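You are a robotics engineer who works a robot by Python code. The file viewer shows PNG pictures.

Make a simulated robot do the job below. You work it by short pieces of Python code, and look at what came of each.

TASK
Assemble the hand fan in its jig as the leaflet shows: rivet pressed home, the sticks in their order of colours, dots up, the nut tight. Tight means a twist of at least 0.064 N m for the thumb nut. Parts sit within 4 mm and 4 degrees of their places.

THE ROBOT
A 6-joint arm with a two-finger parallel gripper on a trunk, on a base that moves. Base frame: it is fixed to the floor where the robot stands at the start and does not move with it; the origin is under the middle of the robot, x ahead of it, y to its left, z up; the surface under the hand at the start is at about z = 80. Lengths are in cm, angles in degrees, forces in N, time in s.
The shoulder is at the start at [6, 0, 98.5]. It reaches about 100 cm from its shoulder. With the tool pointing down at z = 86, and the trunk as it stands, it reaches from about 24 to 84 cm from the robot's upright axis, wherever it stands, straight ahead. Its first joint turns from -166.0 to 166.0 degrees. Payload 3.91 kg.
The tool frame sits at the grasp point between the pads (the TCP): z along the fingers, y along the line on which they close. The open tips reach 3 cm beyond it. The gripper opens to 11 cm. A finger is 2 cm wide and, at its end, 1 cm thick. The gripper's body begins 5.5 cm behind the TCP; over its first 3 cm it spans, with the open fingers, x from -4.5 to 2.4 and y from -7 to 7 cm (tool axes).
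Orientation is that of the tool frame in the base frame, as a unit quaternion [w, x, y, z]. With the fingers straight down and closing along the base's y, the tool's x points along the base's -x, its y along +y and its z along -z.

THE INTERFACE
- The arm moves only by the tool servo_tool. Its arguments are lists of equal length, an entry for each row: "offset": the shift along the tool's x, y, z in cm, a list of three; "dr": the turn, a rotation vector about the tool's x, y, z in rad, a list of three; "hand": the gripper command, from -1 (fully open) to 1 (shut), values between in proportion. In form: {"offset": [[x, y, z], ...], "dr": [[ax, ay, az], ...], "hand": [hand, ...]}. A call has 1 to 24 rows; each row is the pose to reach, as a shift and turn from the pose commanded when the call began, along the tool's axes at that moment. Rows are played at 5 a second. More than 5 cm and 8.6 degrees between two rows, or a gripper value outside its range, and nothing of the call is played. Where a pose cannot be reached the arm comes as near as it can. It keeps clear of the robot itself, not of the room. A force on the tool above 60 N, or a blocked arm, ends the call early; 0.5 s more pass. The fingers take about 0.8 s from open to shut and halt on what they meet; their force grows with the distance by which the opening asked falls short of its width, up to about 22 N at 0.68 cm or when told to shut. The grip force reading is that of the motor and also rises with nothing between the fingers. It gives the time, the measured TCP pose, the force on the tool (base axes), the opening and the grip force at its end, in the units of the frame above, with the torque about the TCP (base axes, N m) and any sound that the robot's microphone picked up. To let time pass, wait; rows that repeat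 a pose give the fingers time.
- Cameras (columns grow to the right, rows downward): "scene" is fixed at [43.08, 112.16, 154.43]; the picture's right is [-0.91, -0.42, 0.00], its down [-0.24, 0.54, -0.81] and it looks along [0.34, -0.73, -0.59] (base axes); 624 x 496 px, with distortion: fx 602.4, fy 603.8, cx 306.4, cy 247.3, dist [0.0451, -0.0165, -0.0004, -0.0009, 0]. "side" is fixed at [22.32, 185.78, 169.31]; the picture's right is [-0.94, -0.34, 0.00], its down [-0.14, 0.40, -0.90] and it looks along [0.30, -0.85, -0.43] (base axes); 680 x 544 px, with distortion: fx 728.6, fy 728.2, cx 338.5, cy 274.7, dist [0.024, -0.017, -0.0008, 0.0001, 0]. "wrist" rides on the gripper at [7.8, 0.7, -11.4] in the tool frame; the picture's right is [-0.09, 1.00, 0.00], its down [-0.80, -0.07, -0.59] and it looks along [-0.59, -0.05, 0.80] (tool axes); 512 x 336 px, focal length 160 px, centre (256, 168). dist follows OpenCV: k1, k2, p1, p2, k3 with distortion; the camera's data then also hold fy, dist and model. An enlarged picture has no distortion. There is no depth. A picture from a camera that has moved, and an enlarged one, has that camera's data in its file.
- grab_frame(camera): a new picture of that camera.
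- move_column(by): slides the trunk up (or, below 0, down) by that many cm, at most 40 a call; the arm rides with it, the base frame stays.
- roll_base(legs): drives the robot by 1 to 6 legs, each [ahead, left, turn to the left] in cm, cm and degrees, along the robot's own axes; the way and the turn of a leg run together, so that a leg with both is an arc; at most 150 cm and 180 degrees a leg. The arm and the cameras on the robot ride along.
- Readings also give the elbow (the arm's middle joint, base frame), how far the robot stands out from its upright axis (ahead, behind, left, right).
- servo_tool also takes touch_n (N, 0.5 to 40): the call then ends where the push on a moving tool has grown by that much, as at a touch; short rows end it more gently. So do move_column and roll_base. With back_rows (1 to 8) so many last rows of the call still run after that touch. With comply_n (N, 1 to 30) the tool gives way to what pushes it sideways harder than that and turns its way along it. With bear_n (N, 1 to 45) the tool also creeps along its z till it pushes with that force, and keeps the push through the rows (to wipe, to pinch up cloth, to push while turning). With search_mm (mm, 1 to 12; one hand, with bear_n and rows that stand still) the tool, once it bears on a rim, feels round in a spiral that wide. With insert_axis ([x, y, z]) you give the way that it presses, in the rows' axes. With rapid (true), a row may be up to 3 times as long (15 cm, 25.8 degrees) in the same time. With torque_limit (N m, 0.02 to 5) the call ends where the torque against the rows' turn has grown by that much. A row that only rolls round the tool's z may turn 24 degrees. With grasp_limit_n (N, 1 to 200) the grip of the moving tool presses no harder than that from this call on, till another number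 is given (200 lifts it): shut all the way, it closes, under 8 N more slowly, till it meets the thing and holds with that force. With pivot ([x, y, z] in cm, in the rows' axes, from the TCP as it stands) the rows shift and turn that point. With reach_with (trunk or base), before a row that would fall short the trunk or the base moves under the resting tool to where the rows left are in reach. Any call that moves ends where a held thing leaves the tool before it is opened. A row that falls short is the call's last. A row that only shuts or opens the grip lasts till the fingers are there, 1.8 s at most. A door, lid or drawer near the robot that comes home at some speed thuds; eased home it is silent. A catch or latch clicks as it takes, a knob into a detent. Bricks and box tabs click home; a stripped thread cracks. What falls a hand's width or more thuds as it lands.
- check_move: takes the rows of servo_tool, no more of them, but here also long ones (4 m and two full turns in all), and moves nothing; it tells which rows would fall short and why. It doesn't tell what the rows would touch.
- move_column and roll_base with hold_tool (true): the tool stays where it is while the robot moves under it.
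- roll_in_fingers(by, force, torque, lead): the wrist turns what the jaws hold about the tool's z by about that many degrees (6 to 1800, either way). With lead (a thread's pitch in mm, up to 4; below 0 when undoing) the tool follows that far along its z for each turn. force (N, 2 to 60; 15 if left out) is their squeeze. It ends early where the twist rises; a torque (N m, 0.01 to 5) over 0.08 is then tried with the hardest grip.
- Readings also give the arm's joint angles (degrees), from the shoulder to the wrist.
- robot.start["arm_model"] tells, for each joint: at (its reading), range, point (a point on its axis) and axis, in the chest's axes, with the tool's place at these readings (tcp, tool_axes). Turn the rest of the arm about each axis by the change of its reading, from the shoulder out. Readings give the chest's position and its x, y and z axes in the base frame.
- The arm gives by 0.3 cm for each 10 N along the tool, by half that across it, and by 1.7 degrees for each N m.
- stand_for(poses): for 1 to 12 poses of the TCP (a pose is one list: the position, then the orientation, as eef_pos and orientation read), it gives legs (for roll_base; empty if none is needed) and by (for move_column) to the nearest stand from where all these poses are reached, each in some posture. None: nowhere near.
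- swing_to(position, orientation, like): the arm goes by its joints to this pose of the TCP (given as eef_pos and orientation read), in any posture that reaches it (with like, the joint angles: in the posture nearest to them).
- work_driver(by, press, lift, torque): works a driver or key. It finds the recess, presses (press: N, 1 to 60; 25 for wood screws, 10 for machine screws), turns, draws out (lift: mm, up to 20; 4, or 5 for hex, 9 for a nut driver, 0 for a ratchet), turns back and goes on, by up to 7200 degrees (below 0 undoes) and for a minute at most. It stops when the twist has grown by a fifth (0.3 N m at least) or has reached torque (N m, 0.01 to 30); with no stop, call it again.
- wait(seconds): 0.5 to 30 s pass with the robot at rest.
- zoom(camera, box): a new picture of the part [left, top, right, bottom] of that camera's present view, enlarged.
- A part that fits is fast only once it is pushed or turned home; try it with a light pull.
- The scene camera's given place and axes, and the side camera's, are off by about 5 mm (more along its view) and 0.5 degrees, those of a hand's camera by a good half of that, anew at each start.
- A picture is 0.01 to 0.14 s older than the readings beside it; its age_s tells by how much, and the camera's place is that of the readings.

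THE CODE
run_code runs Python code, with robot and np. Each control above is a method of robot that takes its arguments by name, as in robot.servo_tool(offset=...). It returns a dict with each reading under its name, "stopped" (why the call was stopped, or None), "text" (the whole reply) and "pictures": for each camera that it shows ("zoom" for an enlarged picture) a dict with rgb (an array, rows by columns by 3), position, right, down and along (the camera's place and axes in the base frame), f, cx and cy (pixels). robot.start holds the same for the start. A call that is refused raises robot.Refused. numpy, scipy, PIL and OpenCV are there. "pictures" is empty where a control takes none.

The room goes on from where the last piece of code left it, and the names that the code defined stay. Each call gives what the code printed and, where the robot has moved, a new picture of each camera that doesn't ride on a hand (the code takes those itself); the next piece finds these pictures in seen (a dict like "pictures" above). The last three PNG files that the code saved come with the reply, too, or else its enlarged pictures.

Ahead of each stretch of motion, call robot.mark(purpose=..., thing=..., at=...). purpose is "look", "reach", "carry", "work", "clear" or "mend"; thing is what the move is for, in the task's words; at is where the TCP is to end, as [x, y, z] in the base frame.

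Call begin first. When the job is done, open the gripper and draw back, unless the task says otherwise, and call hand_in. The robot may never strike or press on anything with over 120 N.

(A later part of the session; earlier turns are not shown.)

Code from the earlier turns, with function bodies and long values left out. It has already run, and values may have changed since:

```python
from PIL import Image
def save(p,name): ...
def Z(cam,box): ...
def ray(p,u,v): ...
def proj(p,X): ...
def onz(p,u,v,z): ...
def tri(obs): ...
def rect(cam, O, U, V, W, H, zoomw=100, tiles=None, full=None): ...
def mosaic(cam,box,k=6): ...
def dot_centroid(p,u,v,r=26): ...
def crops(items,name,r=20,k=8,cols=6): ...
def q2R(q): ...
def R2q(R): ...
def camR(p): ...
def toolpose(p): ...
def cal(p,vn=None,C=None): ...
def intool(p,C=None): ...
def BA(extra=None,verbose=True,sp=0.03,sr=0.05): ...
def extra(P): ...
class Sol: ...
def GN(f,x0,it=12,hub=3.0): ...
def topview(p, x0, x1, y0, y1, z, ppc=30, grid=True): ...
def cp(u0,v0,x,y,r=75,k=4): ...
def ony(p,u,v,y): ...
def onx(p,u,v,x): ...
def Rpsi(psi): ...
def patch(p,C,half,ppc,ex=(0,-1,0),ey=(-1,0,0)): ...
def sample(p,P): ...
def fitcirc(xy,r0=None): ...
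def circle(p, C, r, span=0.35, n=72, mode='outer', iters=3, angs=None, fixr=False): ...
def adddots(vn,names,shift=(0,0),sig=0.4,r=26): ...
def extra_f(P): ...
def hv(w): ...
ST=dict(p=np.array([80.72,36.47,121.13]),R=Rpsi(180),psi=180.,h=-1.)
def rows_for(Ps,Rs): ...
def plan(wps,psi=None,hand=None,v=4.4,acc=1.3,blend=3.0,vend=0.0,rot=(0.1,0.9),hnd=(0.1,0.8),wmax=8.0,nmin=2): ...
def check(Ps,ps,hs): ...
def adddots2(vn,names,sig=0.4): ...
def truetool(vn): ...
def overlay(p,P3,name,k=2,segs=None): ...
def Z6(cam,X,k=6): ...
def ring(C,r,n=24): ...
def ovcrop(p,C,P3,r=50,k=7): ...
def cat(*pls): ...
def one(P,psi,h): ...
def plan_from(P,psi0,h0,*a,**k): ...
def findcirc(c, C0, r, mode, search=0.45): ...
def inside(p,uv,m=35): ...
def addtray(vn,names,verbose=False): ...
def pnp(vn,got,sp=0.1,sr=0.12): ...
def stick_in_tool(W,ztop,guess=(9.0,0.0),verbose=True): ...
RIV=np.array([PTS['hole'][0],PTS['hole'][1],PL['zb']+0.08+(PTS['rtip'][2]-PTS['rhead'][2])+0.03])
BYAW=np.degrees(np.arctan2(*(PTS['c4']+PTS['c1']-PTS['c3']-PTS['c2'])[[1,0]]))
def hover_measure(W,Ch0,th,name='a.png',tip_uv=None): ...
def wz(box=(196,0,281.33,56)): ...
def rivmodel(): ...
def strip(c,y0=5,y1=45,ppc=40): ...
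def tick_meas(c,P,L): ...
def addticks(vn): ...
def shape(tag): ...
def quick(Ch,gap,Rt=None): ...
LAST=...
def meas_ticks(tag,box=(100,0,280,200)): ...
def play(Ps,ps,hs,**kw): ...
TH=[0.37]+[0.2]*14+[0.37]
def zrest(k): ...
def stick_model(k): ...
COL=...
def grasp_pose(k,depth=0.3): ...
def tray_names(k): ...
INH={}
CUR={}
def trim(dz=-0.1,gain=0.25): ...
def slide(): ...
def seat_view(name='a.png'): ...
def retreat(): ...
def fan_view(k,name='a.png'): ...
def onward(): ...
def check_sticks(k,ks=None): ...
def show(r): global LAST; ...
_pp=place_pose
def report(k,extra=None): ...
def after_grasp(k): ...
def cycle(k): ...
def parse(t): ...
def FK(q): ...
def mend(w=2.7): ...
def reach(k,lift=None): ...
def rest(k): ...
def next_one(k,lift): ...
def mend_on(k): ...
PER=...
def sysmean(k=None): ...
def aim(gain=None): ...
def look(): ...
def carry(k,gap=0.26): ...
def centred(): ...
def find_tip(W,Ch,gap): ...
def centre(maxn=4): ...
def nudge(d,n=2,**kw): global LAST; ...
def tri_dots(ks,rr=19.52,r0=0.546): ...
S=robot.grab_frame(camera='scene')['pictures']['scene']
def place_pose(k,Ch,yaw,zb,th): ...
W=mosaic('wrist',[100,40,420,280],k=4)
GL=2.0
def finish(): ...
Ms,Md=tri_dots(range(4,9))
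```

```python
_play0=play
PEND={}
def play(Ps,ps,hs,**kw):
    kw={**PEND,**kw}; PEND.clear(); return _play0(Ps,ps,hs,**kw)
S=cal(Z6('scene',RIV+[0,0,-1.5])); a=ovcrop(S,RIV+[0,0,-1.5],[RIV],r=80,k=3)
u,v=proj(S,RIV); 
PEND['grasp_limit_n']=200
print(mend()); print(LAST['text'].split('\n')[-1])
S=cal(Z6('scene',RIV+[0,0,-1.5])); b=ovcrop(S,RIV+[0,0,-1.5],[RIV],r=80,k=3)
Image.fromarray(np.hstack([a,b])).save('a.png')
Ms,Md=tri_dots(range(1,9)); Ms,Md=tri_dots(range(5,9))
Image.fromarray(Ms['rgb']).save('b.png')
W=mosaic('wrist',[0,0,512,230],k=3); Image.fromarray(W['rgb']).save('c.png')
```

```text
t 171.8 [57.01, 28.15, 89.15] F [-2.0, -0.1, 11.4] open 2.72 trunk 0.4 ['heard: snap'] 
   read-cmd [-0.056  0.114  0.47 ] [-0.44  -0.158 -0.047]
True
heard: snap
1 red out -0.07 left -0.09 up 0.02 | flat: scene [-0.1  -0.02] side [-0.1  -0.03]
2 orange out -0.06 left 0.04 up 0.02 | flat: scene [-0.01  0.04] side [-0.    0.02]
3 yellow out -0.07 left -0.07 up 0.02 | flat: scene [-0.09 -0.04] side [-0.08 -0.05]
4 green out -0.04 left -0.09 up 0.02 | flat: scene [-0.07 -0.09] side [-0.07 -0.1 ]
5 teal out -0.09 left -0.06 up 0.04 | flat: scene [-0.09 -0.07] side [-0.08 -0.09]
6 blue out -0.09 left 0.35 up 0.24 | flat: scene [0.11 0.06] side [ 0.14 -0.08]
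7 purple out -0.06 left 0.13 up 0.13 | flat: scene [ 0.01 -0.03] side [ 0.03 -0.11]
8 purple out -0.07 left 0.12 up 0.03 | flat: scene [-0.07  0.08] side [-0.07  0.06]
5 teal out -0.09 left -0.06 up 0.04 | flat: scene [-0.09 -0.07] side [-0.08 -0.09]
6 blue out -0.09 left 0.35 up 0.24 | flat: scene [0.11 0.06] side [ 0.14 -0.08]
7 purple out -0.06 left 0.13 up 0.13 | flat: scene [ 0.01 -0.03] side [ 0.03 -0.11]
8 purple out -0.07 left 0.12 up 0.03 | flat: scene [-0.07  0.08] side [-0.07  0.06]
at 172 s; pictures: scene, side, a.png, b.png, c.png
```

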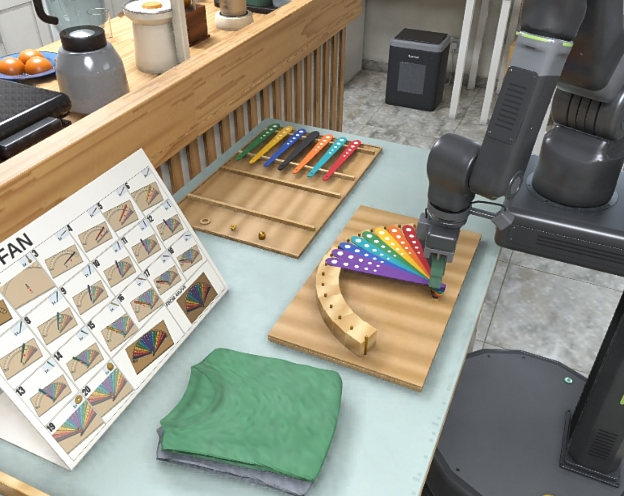

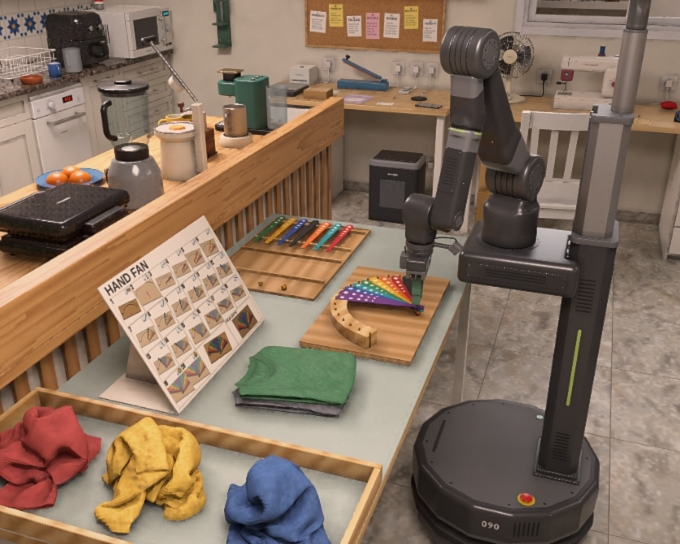

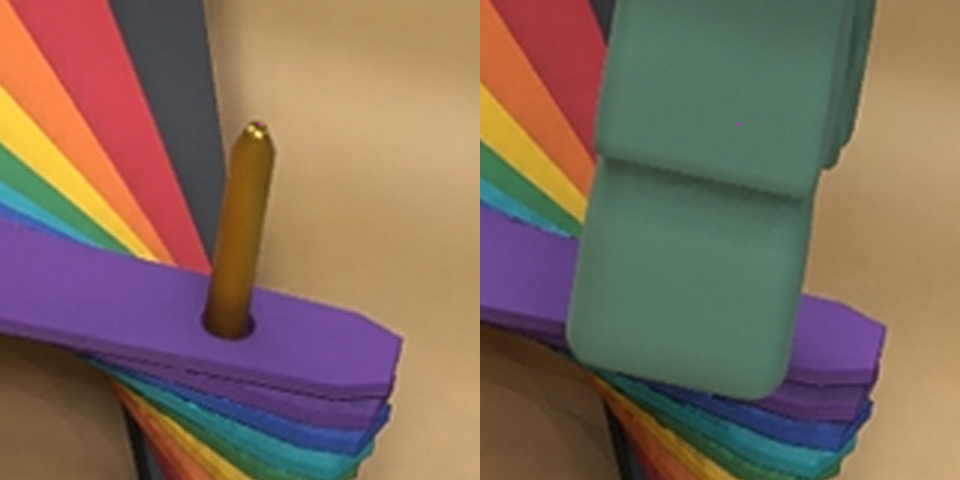

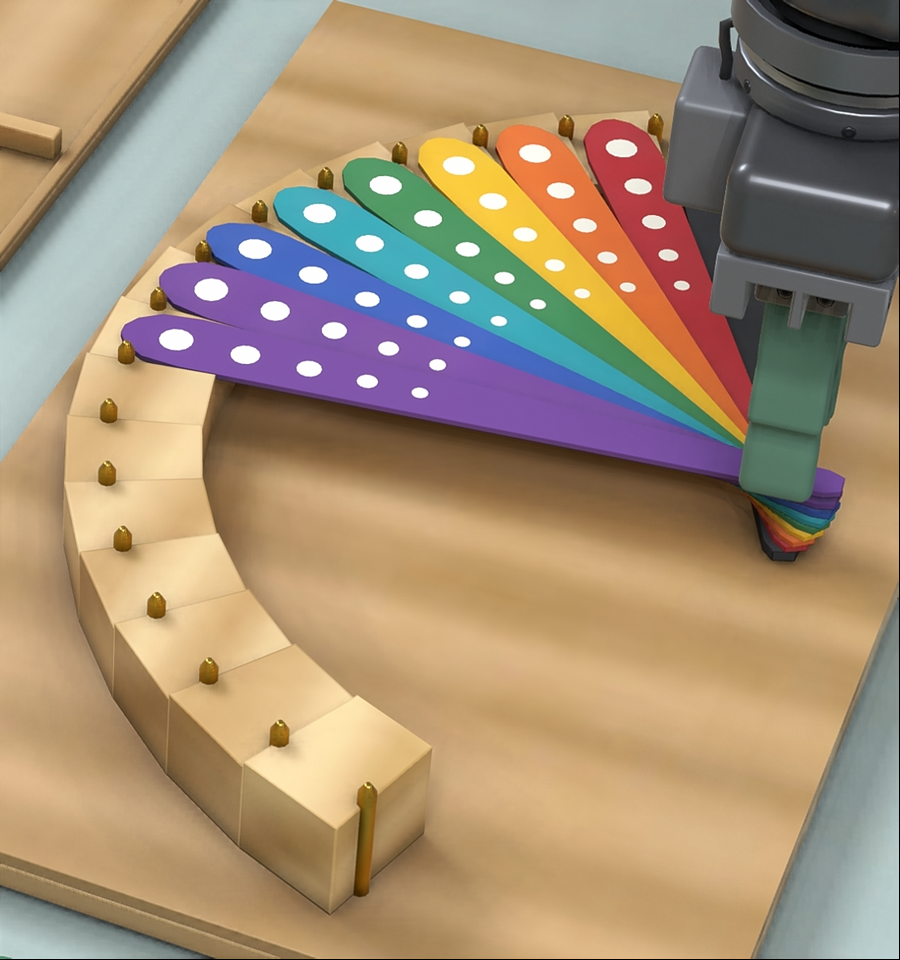

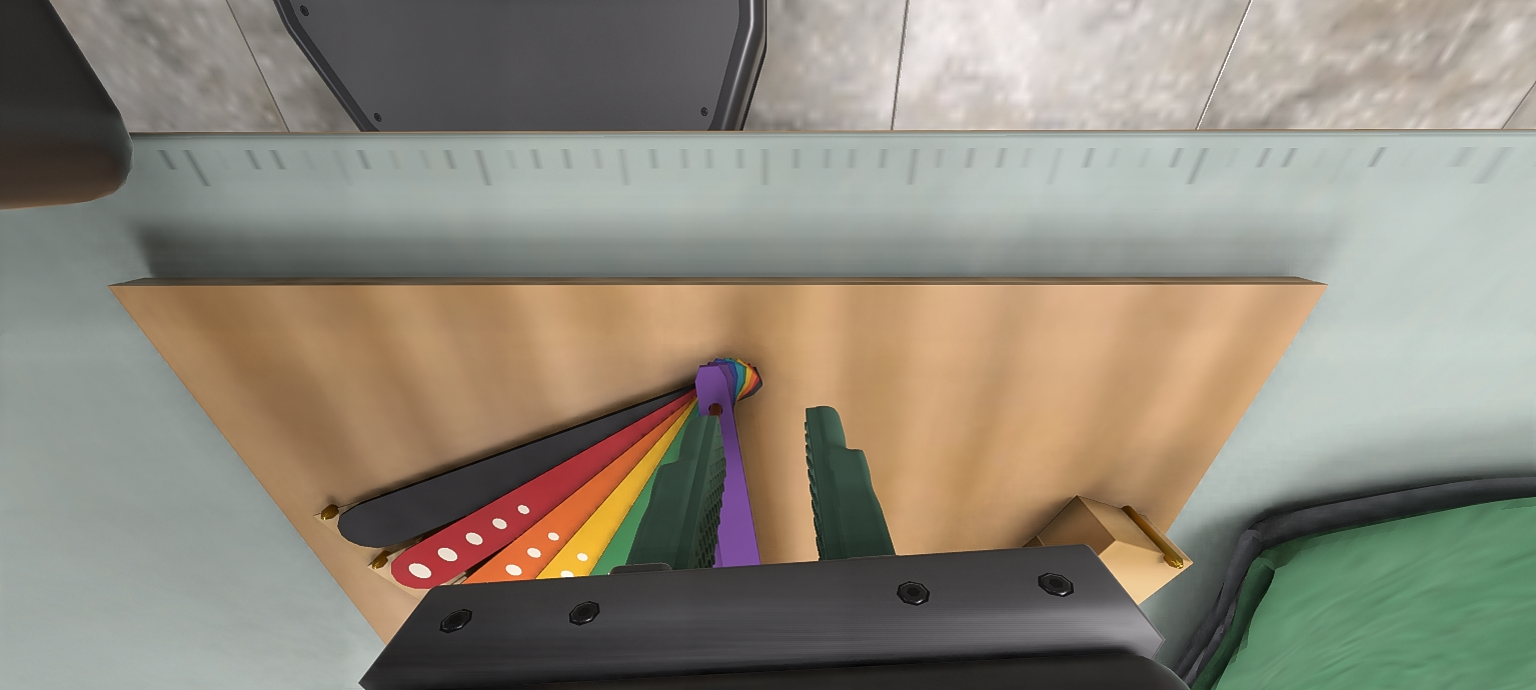

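```python
def en(k):
    a=np.radians(BYAW-67.5+9*k); return np.array([np.cos(a),np.sin(a),0]),np.array([-np.sin(a),np.cos(a),0])
e,n=en(6); psi=180+BYAW-67.5+9*6
Q=np.array([RIV[0],RIV[1],0])+e*18.2+n*(0.15-1.83)+[0,-0.05,0]
robot.mark(purpose='mend',thing='blue stick',at=[float(Q[0]),float(Q[1]),86.2])
p0=ST['p'].copy(); z=lambda v:np.array([0,0,v])
pl=plan([[p0[0],p0[1],90.4],Q+z(89.6),Q+z(86.7)],psi=psi,blend=[(0.8,3),(5,2)],rot=(0.15,0.85),acc=0.9,v=3.6,vend=0.25)
Ps=np.array([Q+z(86.38),Q+z(86.2),Q+z(86.14),Q-n*0.15+z(86.1),Q-n*0.33+z(86.04),Q-n*0.48+z(86.03),Q-n*0.48+z(86.03),Q-n*0.48+z(86.6),Q-n*0.48+z(87.7),Q-n*0.48+z(88.3)])
pl=cat(pl,(Ps,np.full(len(Ps),psi),np.full(len(Ps),ST['h']))); print(len(pl[0]))
if len(pl[0])<=24:
    r=play(*pl)
    Ms,Md=tri_dots(range(1,9)); Image.fromarray(Ms['rgb']).save('b.png')
```

```text
21
t 176.5 [74.5, 19.96, 88.37] F [0.3, -1.0, 0.1] open 2.73 trunk 0.4  
   read-cmd [0.074 0.102 0.07 ] [-0.13   0.201  0.029]
1 red out -0.07 left -0.09 up 0.02 | flat: scene [-0.11 -0.02] side [-0.1  -0.03]
2 orange out -0.06 left 0.03 up 0.02 | flat: scene [-0.01  0.04] side [-0.    0.02]
3 yellow out -0.07 left -0.07 up 0.03 | flat: scene [-0.09 -0.04] side [-0.08 -0.05]
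4 green out -0.05 left -0.09 up 0.02 | flat: scene [-0.08 -0.09] side [-0.08 -0.1 ]
5 teal out -0.50 left 0.20 up 0.25 | flat: scene [-0.4   0.02] side [-0.1 -0.1]
6 blue out -0.07 left 0.13 up 0.03 | flat: scene [-0.02  0.1 ] side [-0.02  0.08]
7 purple out -0.06 left -0.11 up 0.03 | flat: scene [-0.05 -0.15] side [-0.05 -0.17]
8 purple out -0.08 left 0.12 up 0.04 | flat: scene [-0.07  0.07] side [-0.07  0.04]
at 176 s; pictures: scene, side, b.png
```

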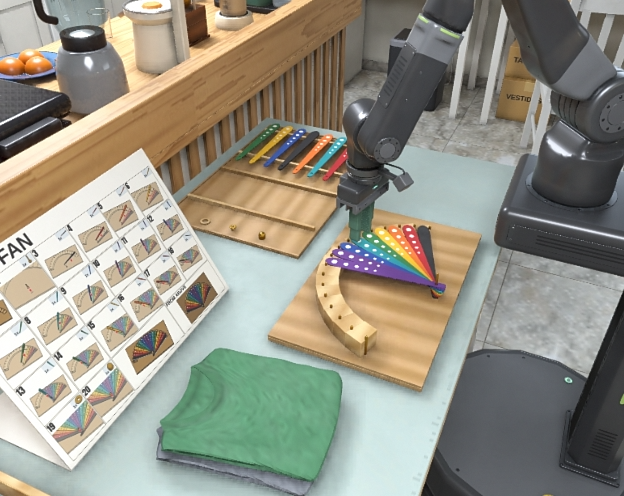

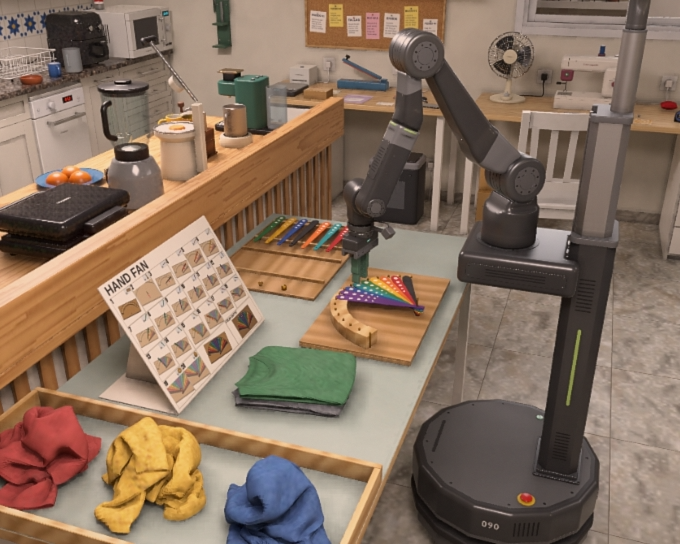

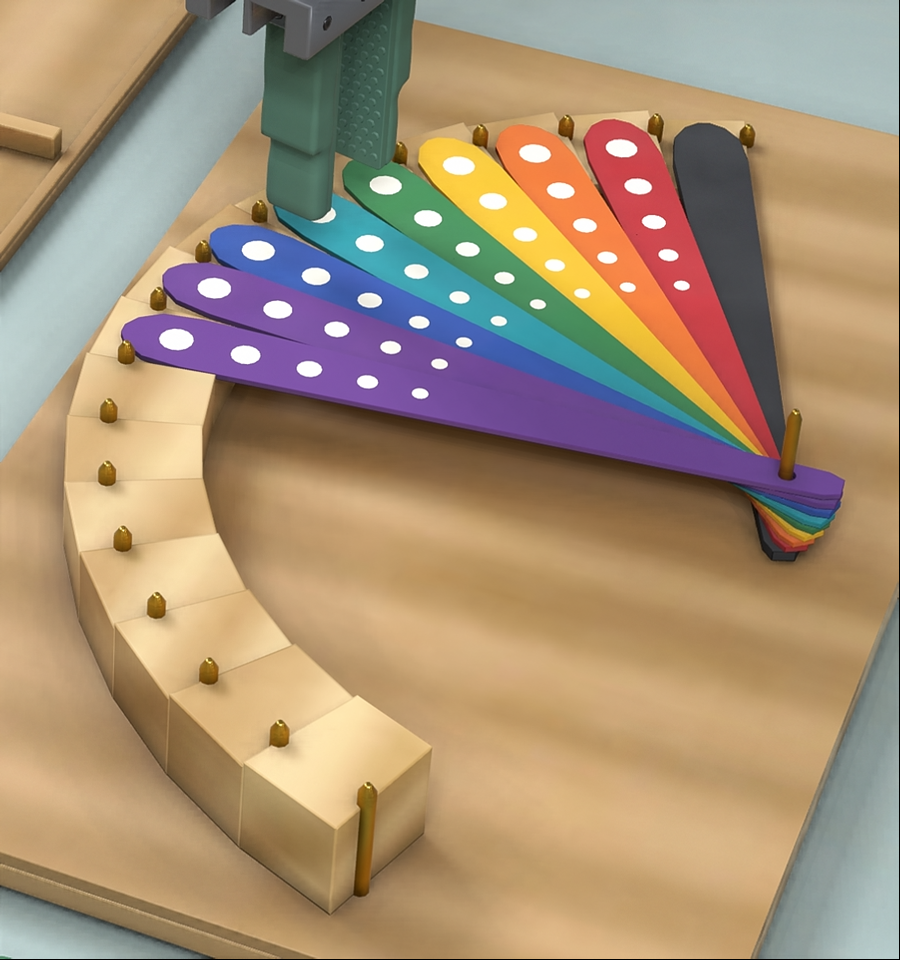

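```python
r=reach(9); g=after_grasp(9); Image.fromarray(g).save('a.png')
Ms,Md=tri_dots(range(4,9))
```

```text
rows 20
t 181.7 [108.15, -13.2, 84.11] F [-0.2, 0.7, 0.8] open 1.82 trunk 0.4  
   read-cmd [0.131 0.112 0.034] [-0.035  0.072 -0.025]
pnp n=6 rms=0.91 true-cmd [0.082 0.123 0.091] [-0.272  0.146 -0.055] sd [0.008 0.006 0.01 ]
hole in tool [9.116 0.027 2.496] r 0.274 sc 0.0125 yaw in tool 0.17 mid at hole 0.023 at 0 -0.004 width at hole 1.256 at TCP 1.901
4 green out -0.04 left -0.09 up 0.02 | flat: scene [-0.07 -0.09] side [-0.07 -0.1 ]
5 teal out -0.09 left -0.06 up 0.04 | flat: scene [-0.09 -0.07] side [-0.08 -0.09]
6 blue out -0.07 left 0.13 up 0.03 | flat: scene [-0.02  0.1 ] side [-0.02  0.08]
7 purple out -0.06 left -0.11 up 0.03 | flat: scene [-0.05 -0.15] side [-0.05 -0.17]
8 purple out -0.08 left 0.12 up 0.04 | flat: scene [-0.07  0.07] side [-0.07  0.04]
at 182 s; pictures: scene, side, a.png
```

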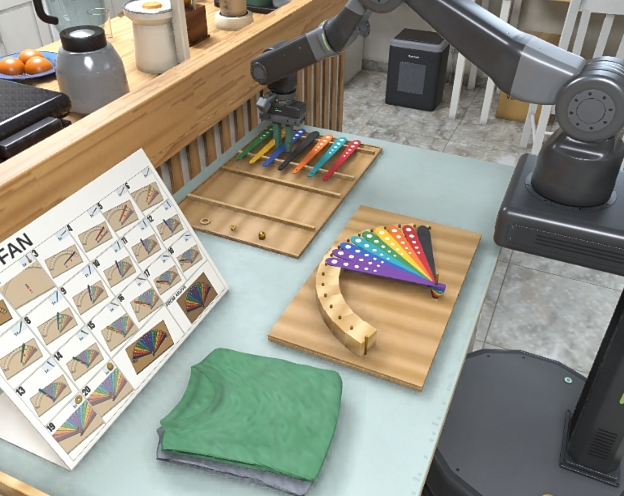

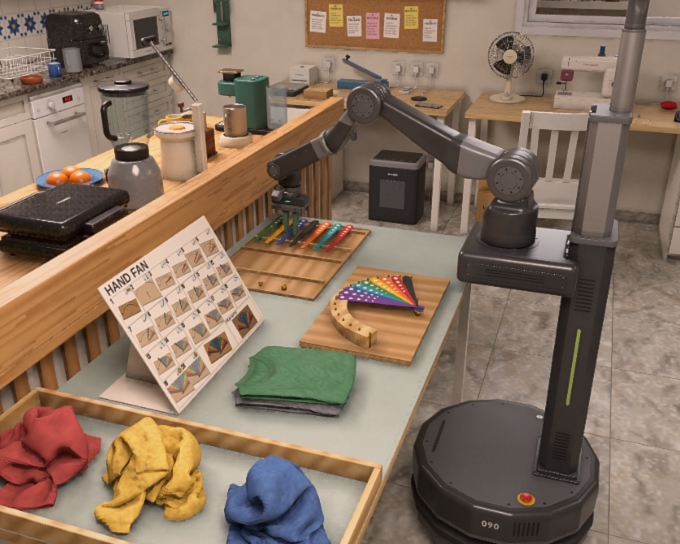

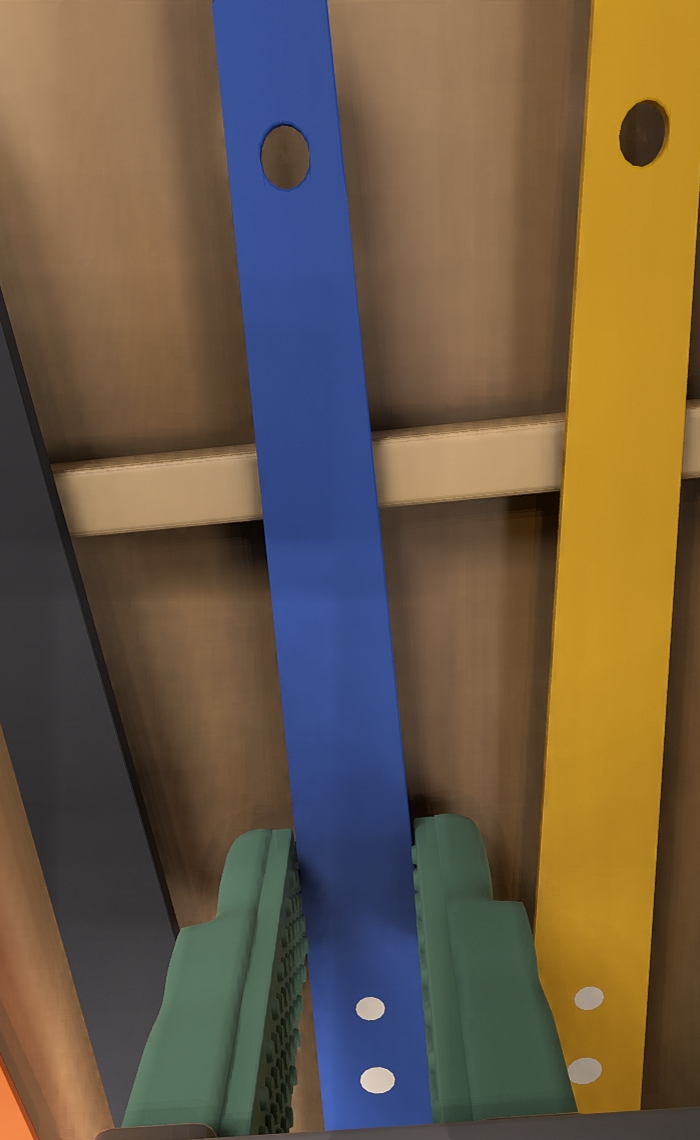

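```python
CUR['vis']=[]; r=carry(9); look(); print(centred())
Image.fromarray(CUR['vis'][-1]).save('b.png')
```

```text
rows 22
t 187.1 [66.05, 28.42, 88.94] F [0.1, -0.1, -0.5] open 1.81 trunk 0.4  
   read-cmd [-0.033  0.143  0.013] [ 0.025  0.101 -0.002]
  along 0.050 across -0.026 q 64 True sys [ 0.04  -0.008] [33.39, 0.16, 111.95] 
False
at 187 s; pictures: scene, side, b.png
```

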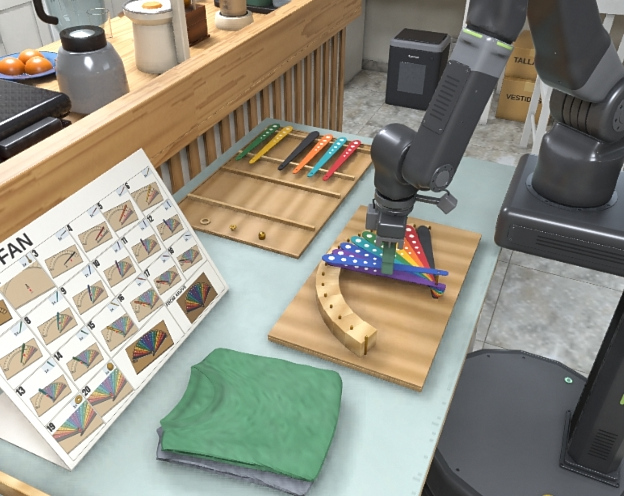

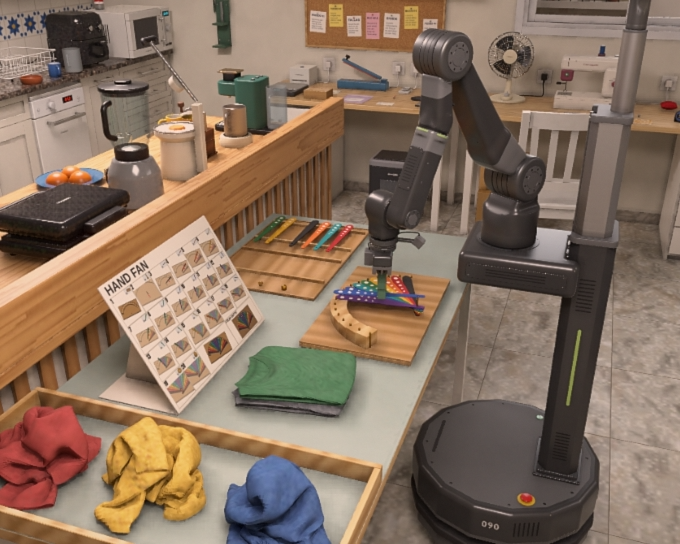

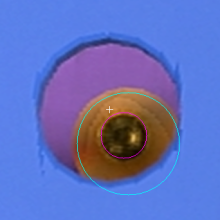

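```python
d=aim()-ST['p'][:2]; print(d)
r=nudge([d[0],d[1],-0.3],n=2,grasp_limit_n=2.0); print(r['grip_force'],r['opening'],r['time_s'],r['force'])
look()
W=mosaic('wrist',[190,0,330,190]); Ch,yaw,w1,w0=stick_in_tool(W,INH[9]['Ch'][2],guess=INH[9]['Ch'][:2])
S=cal(Z6('scene',RIV+[8,2,0],k=4.5)); Image.fromarray(S['rgb']).save('a.png')
Image.fromarray(CUR['vis'][-1]).save('b.png')
```

```text
[0.025 0.022]
 nudge [ 0.025  0.022 -0.3  ]  
2.6 1.91 188.2 [0.3, 0.7, -0.3]
  along -0.087 across 0.078 q 42 True sys [-0.043 -0.119] [33.39, 0.17, 111.95] 
hole in tool [9.109 0.018 2.496] r 0.273 sc 0.0113 yaw in tool 0.14 mid at hole 0.019 at 0 -0.003 width at hole 1.255 at TCP 1.898
at 188 s; pictures: scene, side, a.png, b.png
```

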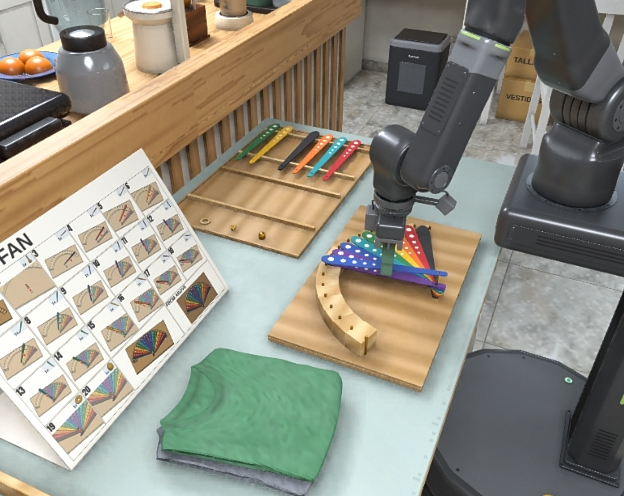

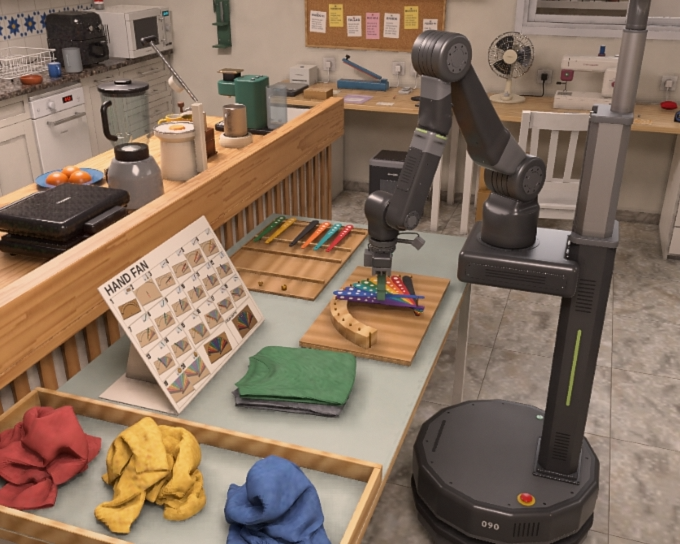

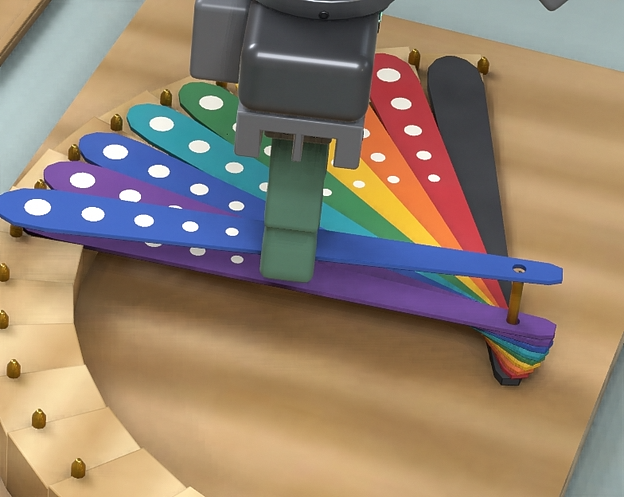

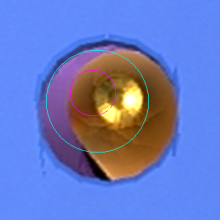

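```python
dt=np.array([-0.067,-0.019,0]); d=Rpsi(ST['psi'])@dt; PER[9][-1]=list((ST['p']-d-CUR['nom'])[:2]); print(PER[9],aim()-ST['p'][:2])
GL=1.0
def finish():
    k=CUR['k']; a_=aim(0.15); p0=ST['p'].copy(); z1=CUR['zend']
    assert np.linalg.norm(a_-p0[:2])<0.15
    a_=0.7*a_+0.3*p0[:2]; dz=z1-p0[2]
    Ps=np.array([[a_[0],a_[1],p0[2]+f*dz] for f in (0.2,0.62,1,1)])
    r=play(Ps,np.full(4,ST['psi']),np.array([1,1,1,hv(2.7)]),grasp_limit_n=GL); PEND['grasp_limit_n']=200
    return not r['stopped'] and 'heard' not in r['text']
print(finish()); report(9)
Ms,Md=tri_dots(range(6,10))
```

```text
[[np.float64(0.04041930818264916), np.float64(-0.007731427741585861)], [np.float64(-0.046727429731518555), np.float64(-0.020058268658345924)]] [-0.026  0.001]
t 190.0 [66.08, 28.51, 86.85] F [0.0, 0.4, -0.6] open 2.73 trunk 0.4 ['heard: pop'] 
   read-cmd [-0.01   0.211  0.257] [-0.33   0.174 -0.116]
False
  dot at 19.5: out -0.05 left -0.10
  dot at 11.5: out -0.04 left 0.00
6 blue out -0.07 left 0.13 up 0.03 | flat: scene [-0.02  0.1 ] side [-0.02  0.08]
7 purple out -0.06 left -0.11 up 0.03 | flat: scene [-0.05 -0.15] side [-0.05 -0.17]
8 purple out -0.08 left 0.12 up 0.04 | flat: scene [-0.07  0.07] side [-0.07  0.04]
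9 blue out -0.07 left -0.04 up 0.05 | flat: scene [-0.03 -0.11] side [-0.03 -0.14]
at 190 s; pictures: scene, side, a.png
```

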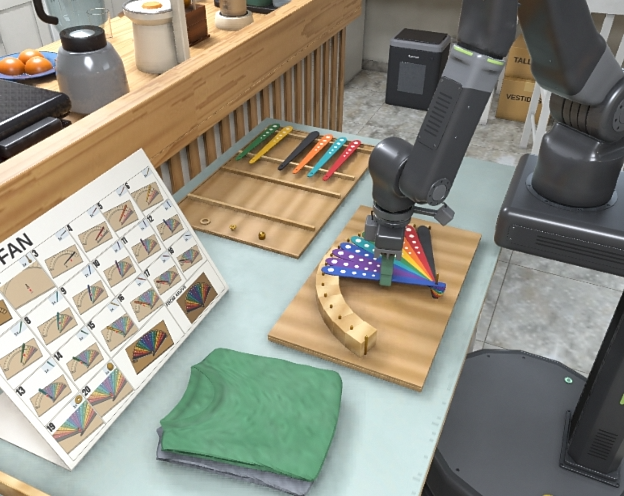

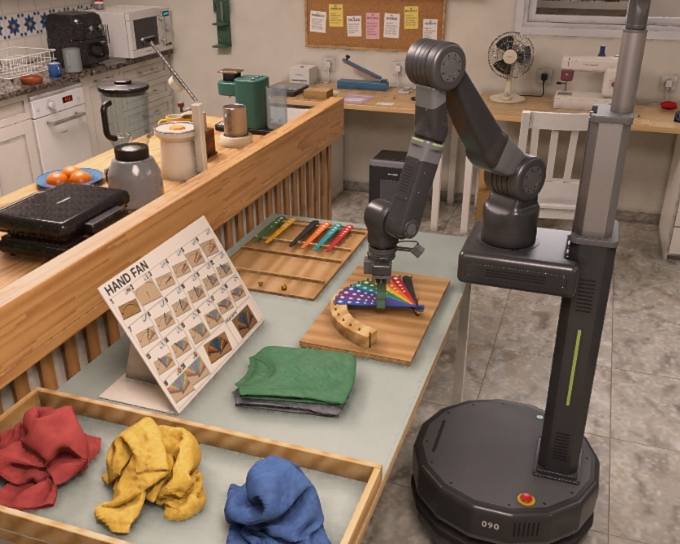

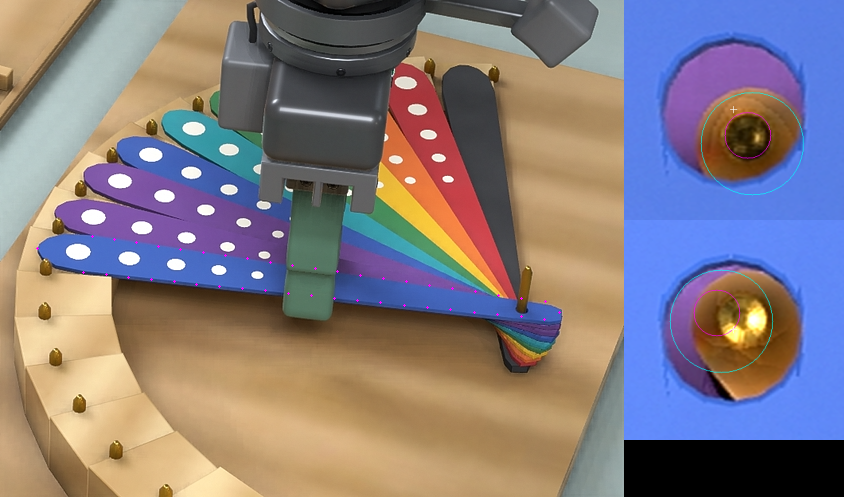

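```python
def finish():
    k=CUR['k']; a_=aim(0.15); p0=ST['p'].copy(); z1=CUR['zend']
    assert np.linalg.norm(a_-p0[:2])<0.12
    a_=(a_+p0[:2])/2
    Ps=np.array([[a_[0],a_[1],p0[2]+(z1+0.05-p0[2])*f] for f in (0.5,1.0,1.0)])
    r=play(Ps,np.full(3,ST['psi']),np.array([1,hv(2.7),hv(2.7)]))
    return not r['stopped'] and 'heard' not in r['text']
print(mend_on(9)); print(LAST['grip_force'])
Ms,Md=tri_dots(range(6,10))
```

```text
t 193.1 [56.72, 28.21, 89.16] F [1.8, -1.9, 11.3] open 2.78 trunk 0.4 ['heard: snap'] 
   read-cmd [-0.068  0.219  0.48 ] [-0.544  0.032  0.111]
rows 27
t 198.8 [96.08, -13.16, 85.1] F [-0.2, -0.1, 0.3] open 2.83 trunk 0.4  
   read-cmd [0.042 0.178 0.124] [ 0.046 -0.009 -0.187]
t 200.2 [96.02, -13.23, 84.16] F [-0.3, -0.1, -0.2] open 1.85 trunk 0.4  
   read-cmd [-0.018  0.108  0.084] [ 0.046  0.153 -0.187]
pnp n=3 rms=0.36 true-cmd [-0.014  0.081 -0.013] [-0.015  0.212 -0.386] sd [0.012 0.008 0.017]
hole in tool [ 9.02  -0.021  2.433] r 0.267 sc 0.0027 yaw in tool -0.07 mid at hole -0.021 at 0 -0.010 width at hole 1.256 at TCP 1.899
  dot at 19.5: out -0.05 left -0.10
  dot at 11.5: out -0.04 left -0.00
ok
21.9
6 blue out -0.08 left 0.14 up 0.04 | flat: scene [-0.02  0.1 ] side [-0.02  0.08]
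7 purple out -0.06 left -0.11 up 0.03 | flat: scene [-0.05 -0.15] side [-0.05 -0.17]
8 purple out -0.08 left 0.12 up 0.04 | flat: scene [-0.07  0.07] side [-0.07  0.04]
9 blue out -0.07 left -0.04 up 0.05 | flat: scene [-0.03 -0.11] side [-0.03 -0.14]
at 200 s; pictures: scene, side, a.png
```

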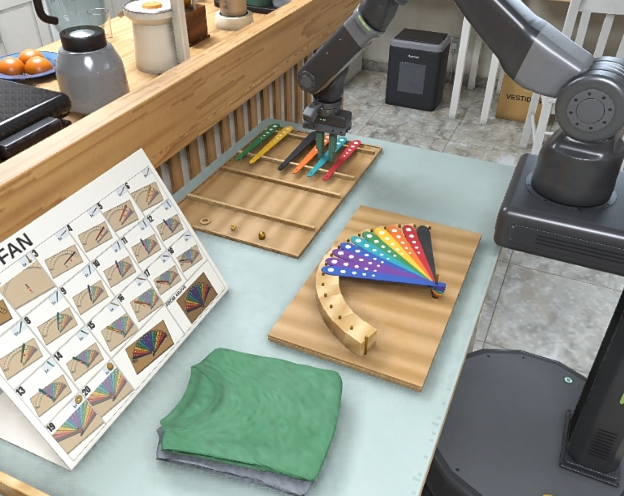

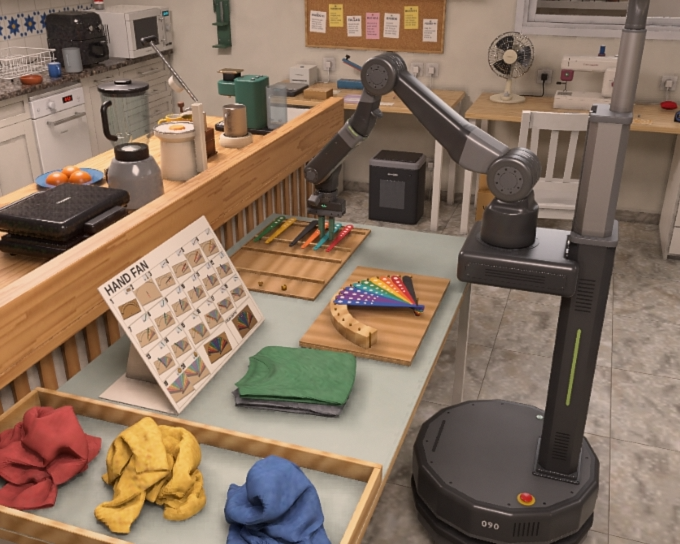

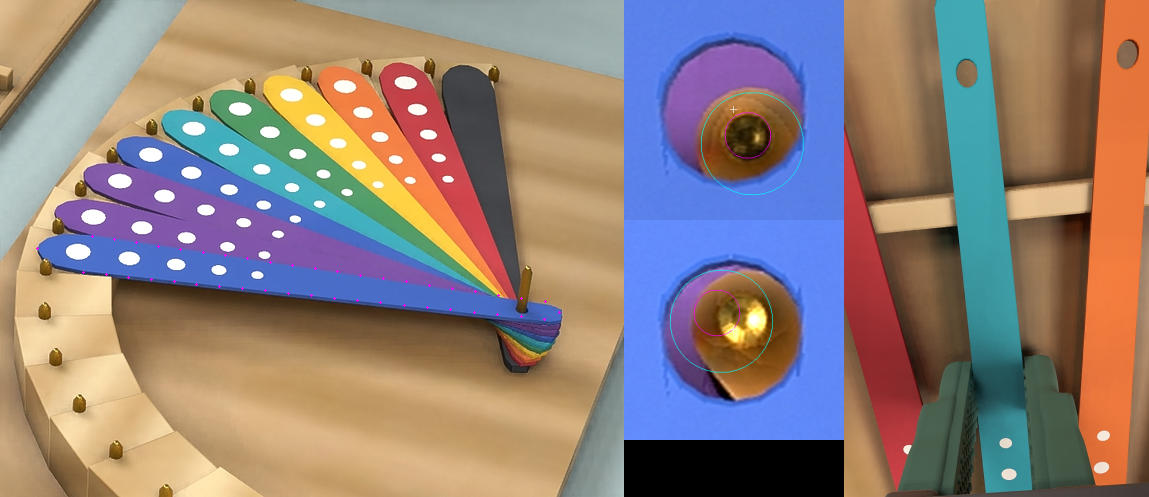

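```python
def centred(): dt=CUR['dt']; return (dt[0]/0.085)**2+(dt[1]/0.1)**2<=1
print(sysmean(10)); print(cycle(10))
Ms,Md=tri_dots(range(8,11))
```

```text
[-0.004 -0.031]
rows 24
t 206.1 [65.66, 29.69, 88.93] F [-0.2, -0.4, 0.7] open 1.85 trunk 0.4  
   read-cmd [0.11  0.066 0.066] [-0.072  0.09   0.051]
  along -0.021 across -0.019 q 60 True sys [-0.031 -0.022] [33.33, 0.18, 111.96] 
t 207.3 [65.57, 29.75, 87.09] F [-0.9, 0.7, -0.3] open 2.71 trunk 0.4  
   read-cmd [0.028 0.123 0.244] [-0.094  0.202  0.051]
rows 28
t 213.2 [116.18, -13.06, 85.11] F [0.2, -0.2, -0.5] open 2.92 trunk 0.4  
   read-cmd [0.163 0.243 0.134] [-0.036  0.234  0.137]
t 214.7 [116.18, -13.09, 84.32] F [-0.6, -0.4, 0.8] open 1.83 trunk 0.4  
   read-cmd [0.163 0.213 0.244] [-0.036  0.396  0.218]
few features 1
hole in tool [8.886 0.055 2.493] r 0.277 sc 0.0042 yaw in tool 0.31 mid at hole 0.050 at 0 0.001 width at hole 1.254 at TCP 1.880
  dot at 19.5: out -0.07 left -0.18
  dot at 11.5: out -0.04 left -0.07
ok
8 purple out -0.08 left 0.12 up 0.04 | flat: scene [-0.07  0.06] side [-0.07  0.04]
9 blue out -0.07 left -0.04 up 0.05 | flat: scene [-0.03 -0.11] side [-0.03 -0.15]
10 teal out -0.07 left -0.12 up 0.05 | flat: scene [ 0.  -0.2] side [ 0.01 -0.23]
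at 215 s; pictures: scene, side, a.png
```

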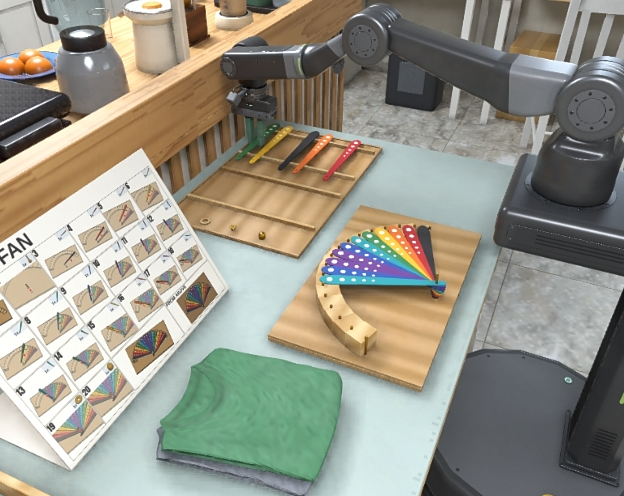

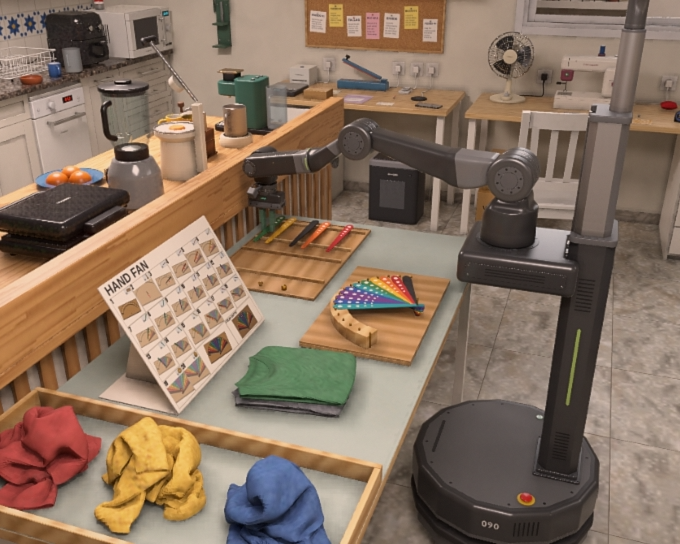

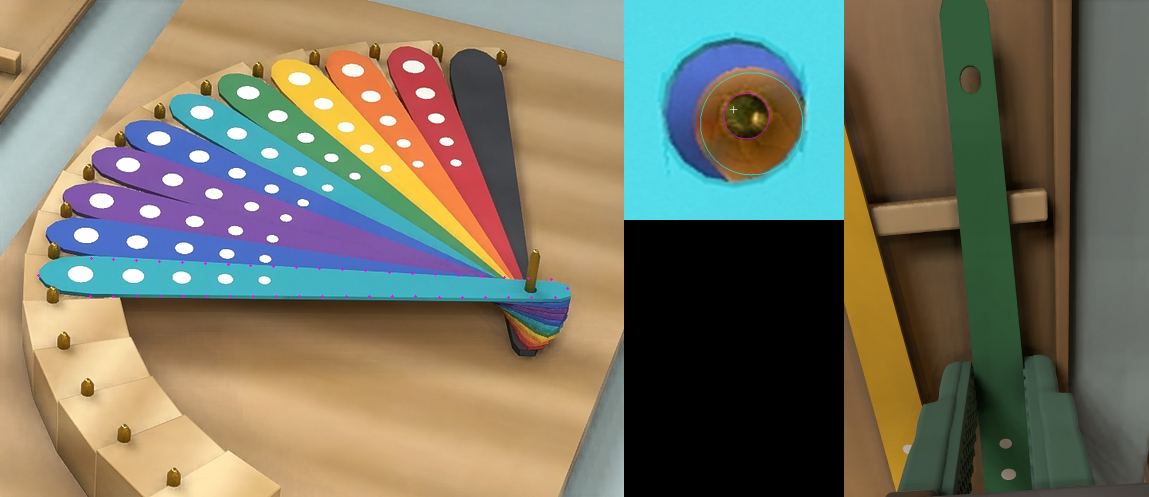

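```python
print(cycle(11))
Ms,Md=tri_dots(range(9,12))
```

```text
rows 25
t 215.4 [116.09, -13.09, 84.7] F [-0.3, 0.7, 0.7] open 1.83 trunk 0.4  
   read-cmd [0.073 0.213 0.165] [-0.036  0.396  0.218]
t 221.3 [65.23, 31.01, 89.11] F [0.5, 0.1, -0.6] open 1.83 trunk 0.4  
   read-cmd [0.434 0.204 0.186] [-0.085  0.204  0.12 ]
  along -0.136 across -0.077 q 57 True sys [-0.167 -0.034] [33.35, 0.21, 112.05] 
 nudge [-0.092 -0.004 -0.08 ]  
  along -0.010 across -0.091 q 59 True sys [-0.159  0.041] [33.33, 0.21, 112.05] 
t 222.5 [64.88, 30.95, 87.27] F [-0.5, -0.4, 0.0] open 2.71 trunk 0.4  
   read-cmd [0.186 0.134 0.221] [-0.022 -0.016  0.12 ]
rows 30
t 227.9 [112.03, -13.19, 86.87] F [-0.3, -0.6, 0.3] open 2.82 trunk 0.4  
   read-cmd [0.088 0.043 0.084] [0.044 0.152 0.462]
t 230.4 [112.05, -13.23, 84.17] F [0.8, 0.7, 0.0] open 1.83 trunk 0.4  
   read-cmd [0.028 0.078 0.094] [ 0.126  0.396 -0.024]
few features 0
hole in tool [9.118 0.016 2.463] r 0.265 sc 0.0018 yaw in tool 0.12 mid at hole 0.017 at 0 -0.001 width at hole 1.250 at TCP 1.899
  dot at 19.5: out -0.05 left -0.07
  dot at 11.5: out -0.01 left 0.02
ok
9 blue out -0.07 left -0.04 up 0.05 | flat: scene [-0.03 -0.11] side [-0.03 -0.15]
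10 teal out -0.07 left -0.12 up 0.05 | flat: scene [ 0.  -0.2] side [ 0.01 -0.23]
11 green out -0.04 left -0.01 up 0.06 | flat: scene [-0.   -0.09] side [ 0.   -0.13]
at 230 s; pictures: scene, side, a.png
```

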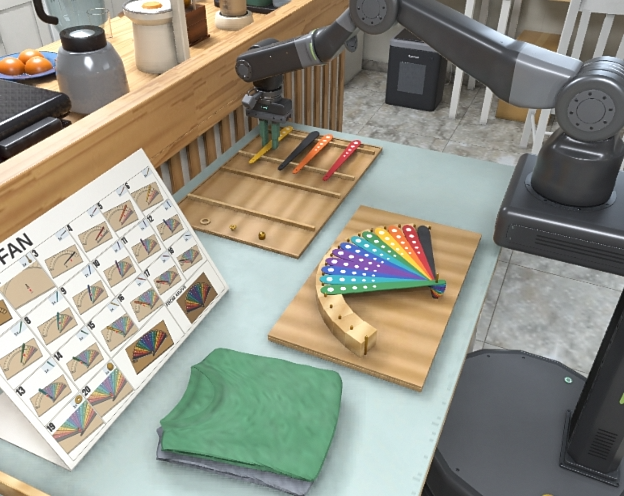

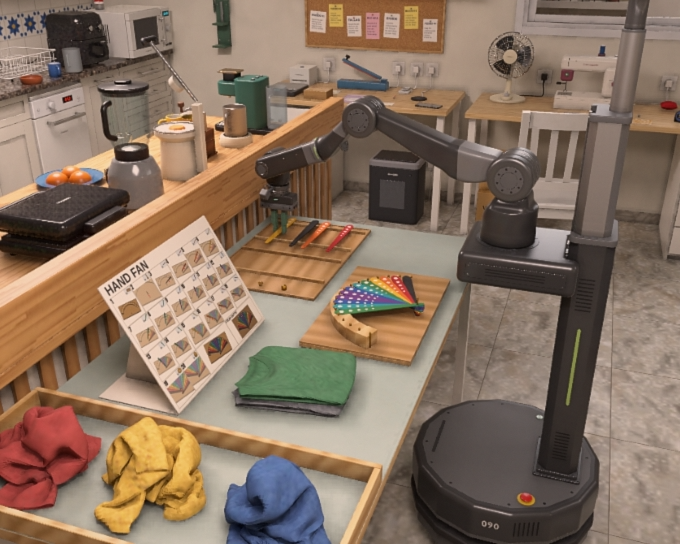

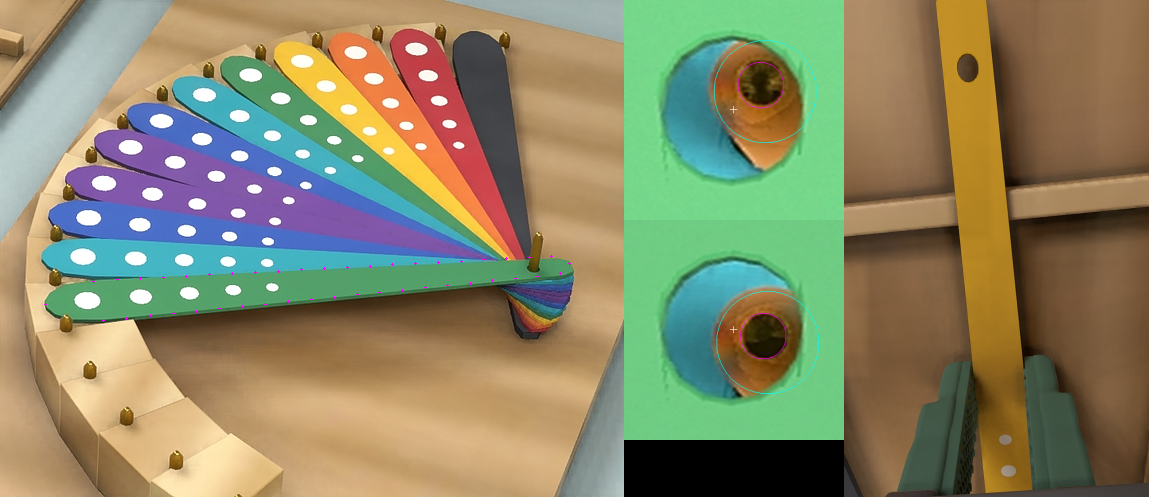

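```python
def turnrows(n,dpsi,i0,i1,wmax=8.45):
    # turn spread over rows i0..i1-1, eased as far as the rate limit allows
    m=i1-i0
    for e in (4,3,2,1.5,1.2,1.0,0.5):
        t=np.arange(m)+0.5; w=np.minimum(np.minimum(t/e,(m-t)/e),1); w=w/w.sum()*dpsi
        if np.abs(w).max()<=wmax: return np.cumsum(np.r_[np.zeros(i0),w,np.zeros(n-i1)])
    return None
def carry(k,gap=0.26):
    Ch,yaw=INH[k]['Ch'],INH[k]['yaw']
    hp,psi=place_pose(k,Ch,yaw-0.05,RIV[2]+gap,TH[k]); nom=hp.copy()
    hp[:2]+=sysmean(k); zend=zrest(k)+3+0.08
    CUR.update(k=k,nom=nom,psi=psi,zend=zend,gap=gap,Ch=Ch)
    robot.mark(purpose='carry',thing=COL[k]+' stick',at=[float(hp[0]),float(hp[1]),float(zend)])
    p0=ST['p'].copy()
    Ps,ps,hs=plan([[p0[0],p0[1],90.6],[hp[0],hp[1],90.9],hp+[0,0,0.25]],hand=1.0,blend=[(4.8,6),(6,1.0)],acc=1.15,v=4.7,vend=0.1,nmin=23)
    n=len(Ps); i0=int(np.argmax(Ps[:,2]-p0[2]>1.6)); tr=turnrows(n,psi-ST['psi'],i0,n-1)
    if tr is None: tr=turnrows(n,psi-ST['psi'],i0,n)
    assert tr is not None and n<=23,(n,i0)
    pl=cat((Ps,ST['psi']+tr,hs),one(hp,psi,1)); print('rows',len(pl[0]),'i0',i0,(Ps[:4,2]-p0[2]).round(1),tr[:4].round(1),(Ps[-4:,2]).round(1),(psi-ST['psi']-tr[-4:]).round(1))
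    return play(*pl)
_sm=sysmean
def sysmean(k=None):
    k=CUR.get('k',99) if k is None else k
    ms=np.array([np.mean(PER[j],0) for j in sorted(PER) if j<k and len(PER[j])][-4:]); w=np.array([1,1.5,2.5,5.]); return (ms*w[:,None]).sum(0)/w.sum()
print(sysmean(12)); print(cycle(12))
Ms,Md=tri_dots(range(10,13))
```

```text
[-0.091 -0.006]
rows 24 i0 1 [0.5 1.9 4.2 6.2] [0.  1.  3.8 8.6] [90.8 90.5 89.6 89.1] [ 3.8  1.  -0.  -0. ]
t 236.1 [64.2, 32.33, 89.17] F [1.1, 1.1, -0.7] open 1.83 trunk 0.4  
   read-cmd [0.13  0.215 0.277] [-0.292  0.127  0.018]
  along 0.015 across 0.025 q 58 True sys [-0.063 -0.016] [33.41, 0.19, 111.97] 
t 237.3 [64.22, 32.17, 87.33] F [0.1, 0.9, -0.9] open 2.76 trunk 0.4  
   read-cmd [0.142 0.058 0.078] [-0.399  0.088 -0.022]
rows 32
t 243.4 [98.4, -10.82, 88.6] F [0.8, -0.2, 0.0] open 2.83 trunk 0.4  
   read-cmd [0.173 0.228 0.086] [-0.116 -0.009 -0.025]
t 245.6 [100.19, -13.04, 84.22] F [0.0, 0.1, -0.1] open 1.83 trunk 0.4  
   read-cmd [0.148 0.301 0.144] [-0.035  0.072 -0.025]
few features 0
hole in tool [8.917 0.027 2.47 ] r 0.268 sc 0.0025 yaw in tool 0.19 mid at hole 0.026 at 0 -0.003 width at hole 1.253 at TCP 1.887
  dot at 19.5: out -0.07 left -0.07
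  dot at 11.5: out -0.02 left 0.01
ok
10 teal out -0.07 left -0.12 up 0.05 | flat: scene [ 0.  -0.2] side [ 0.01 -0.23]
11 green out -0.04 left -0.01 up 0.05 | flat: scene [-0.   -0.09] side [ 0.   -0.13]
12 yellow out -0.05 left -0.02 up 0.06 | flat: scene [-0.   -0.11] side [ 0.   -0.15]
at 246 s; pictures: scene, side, a.png
```

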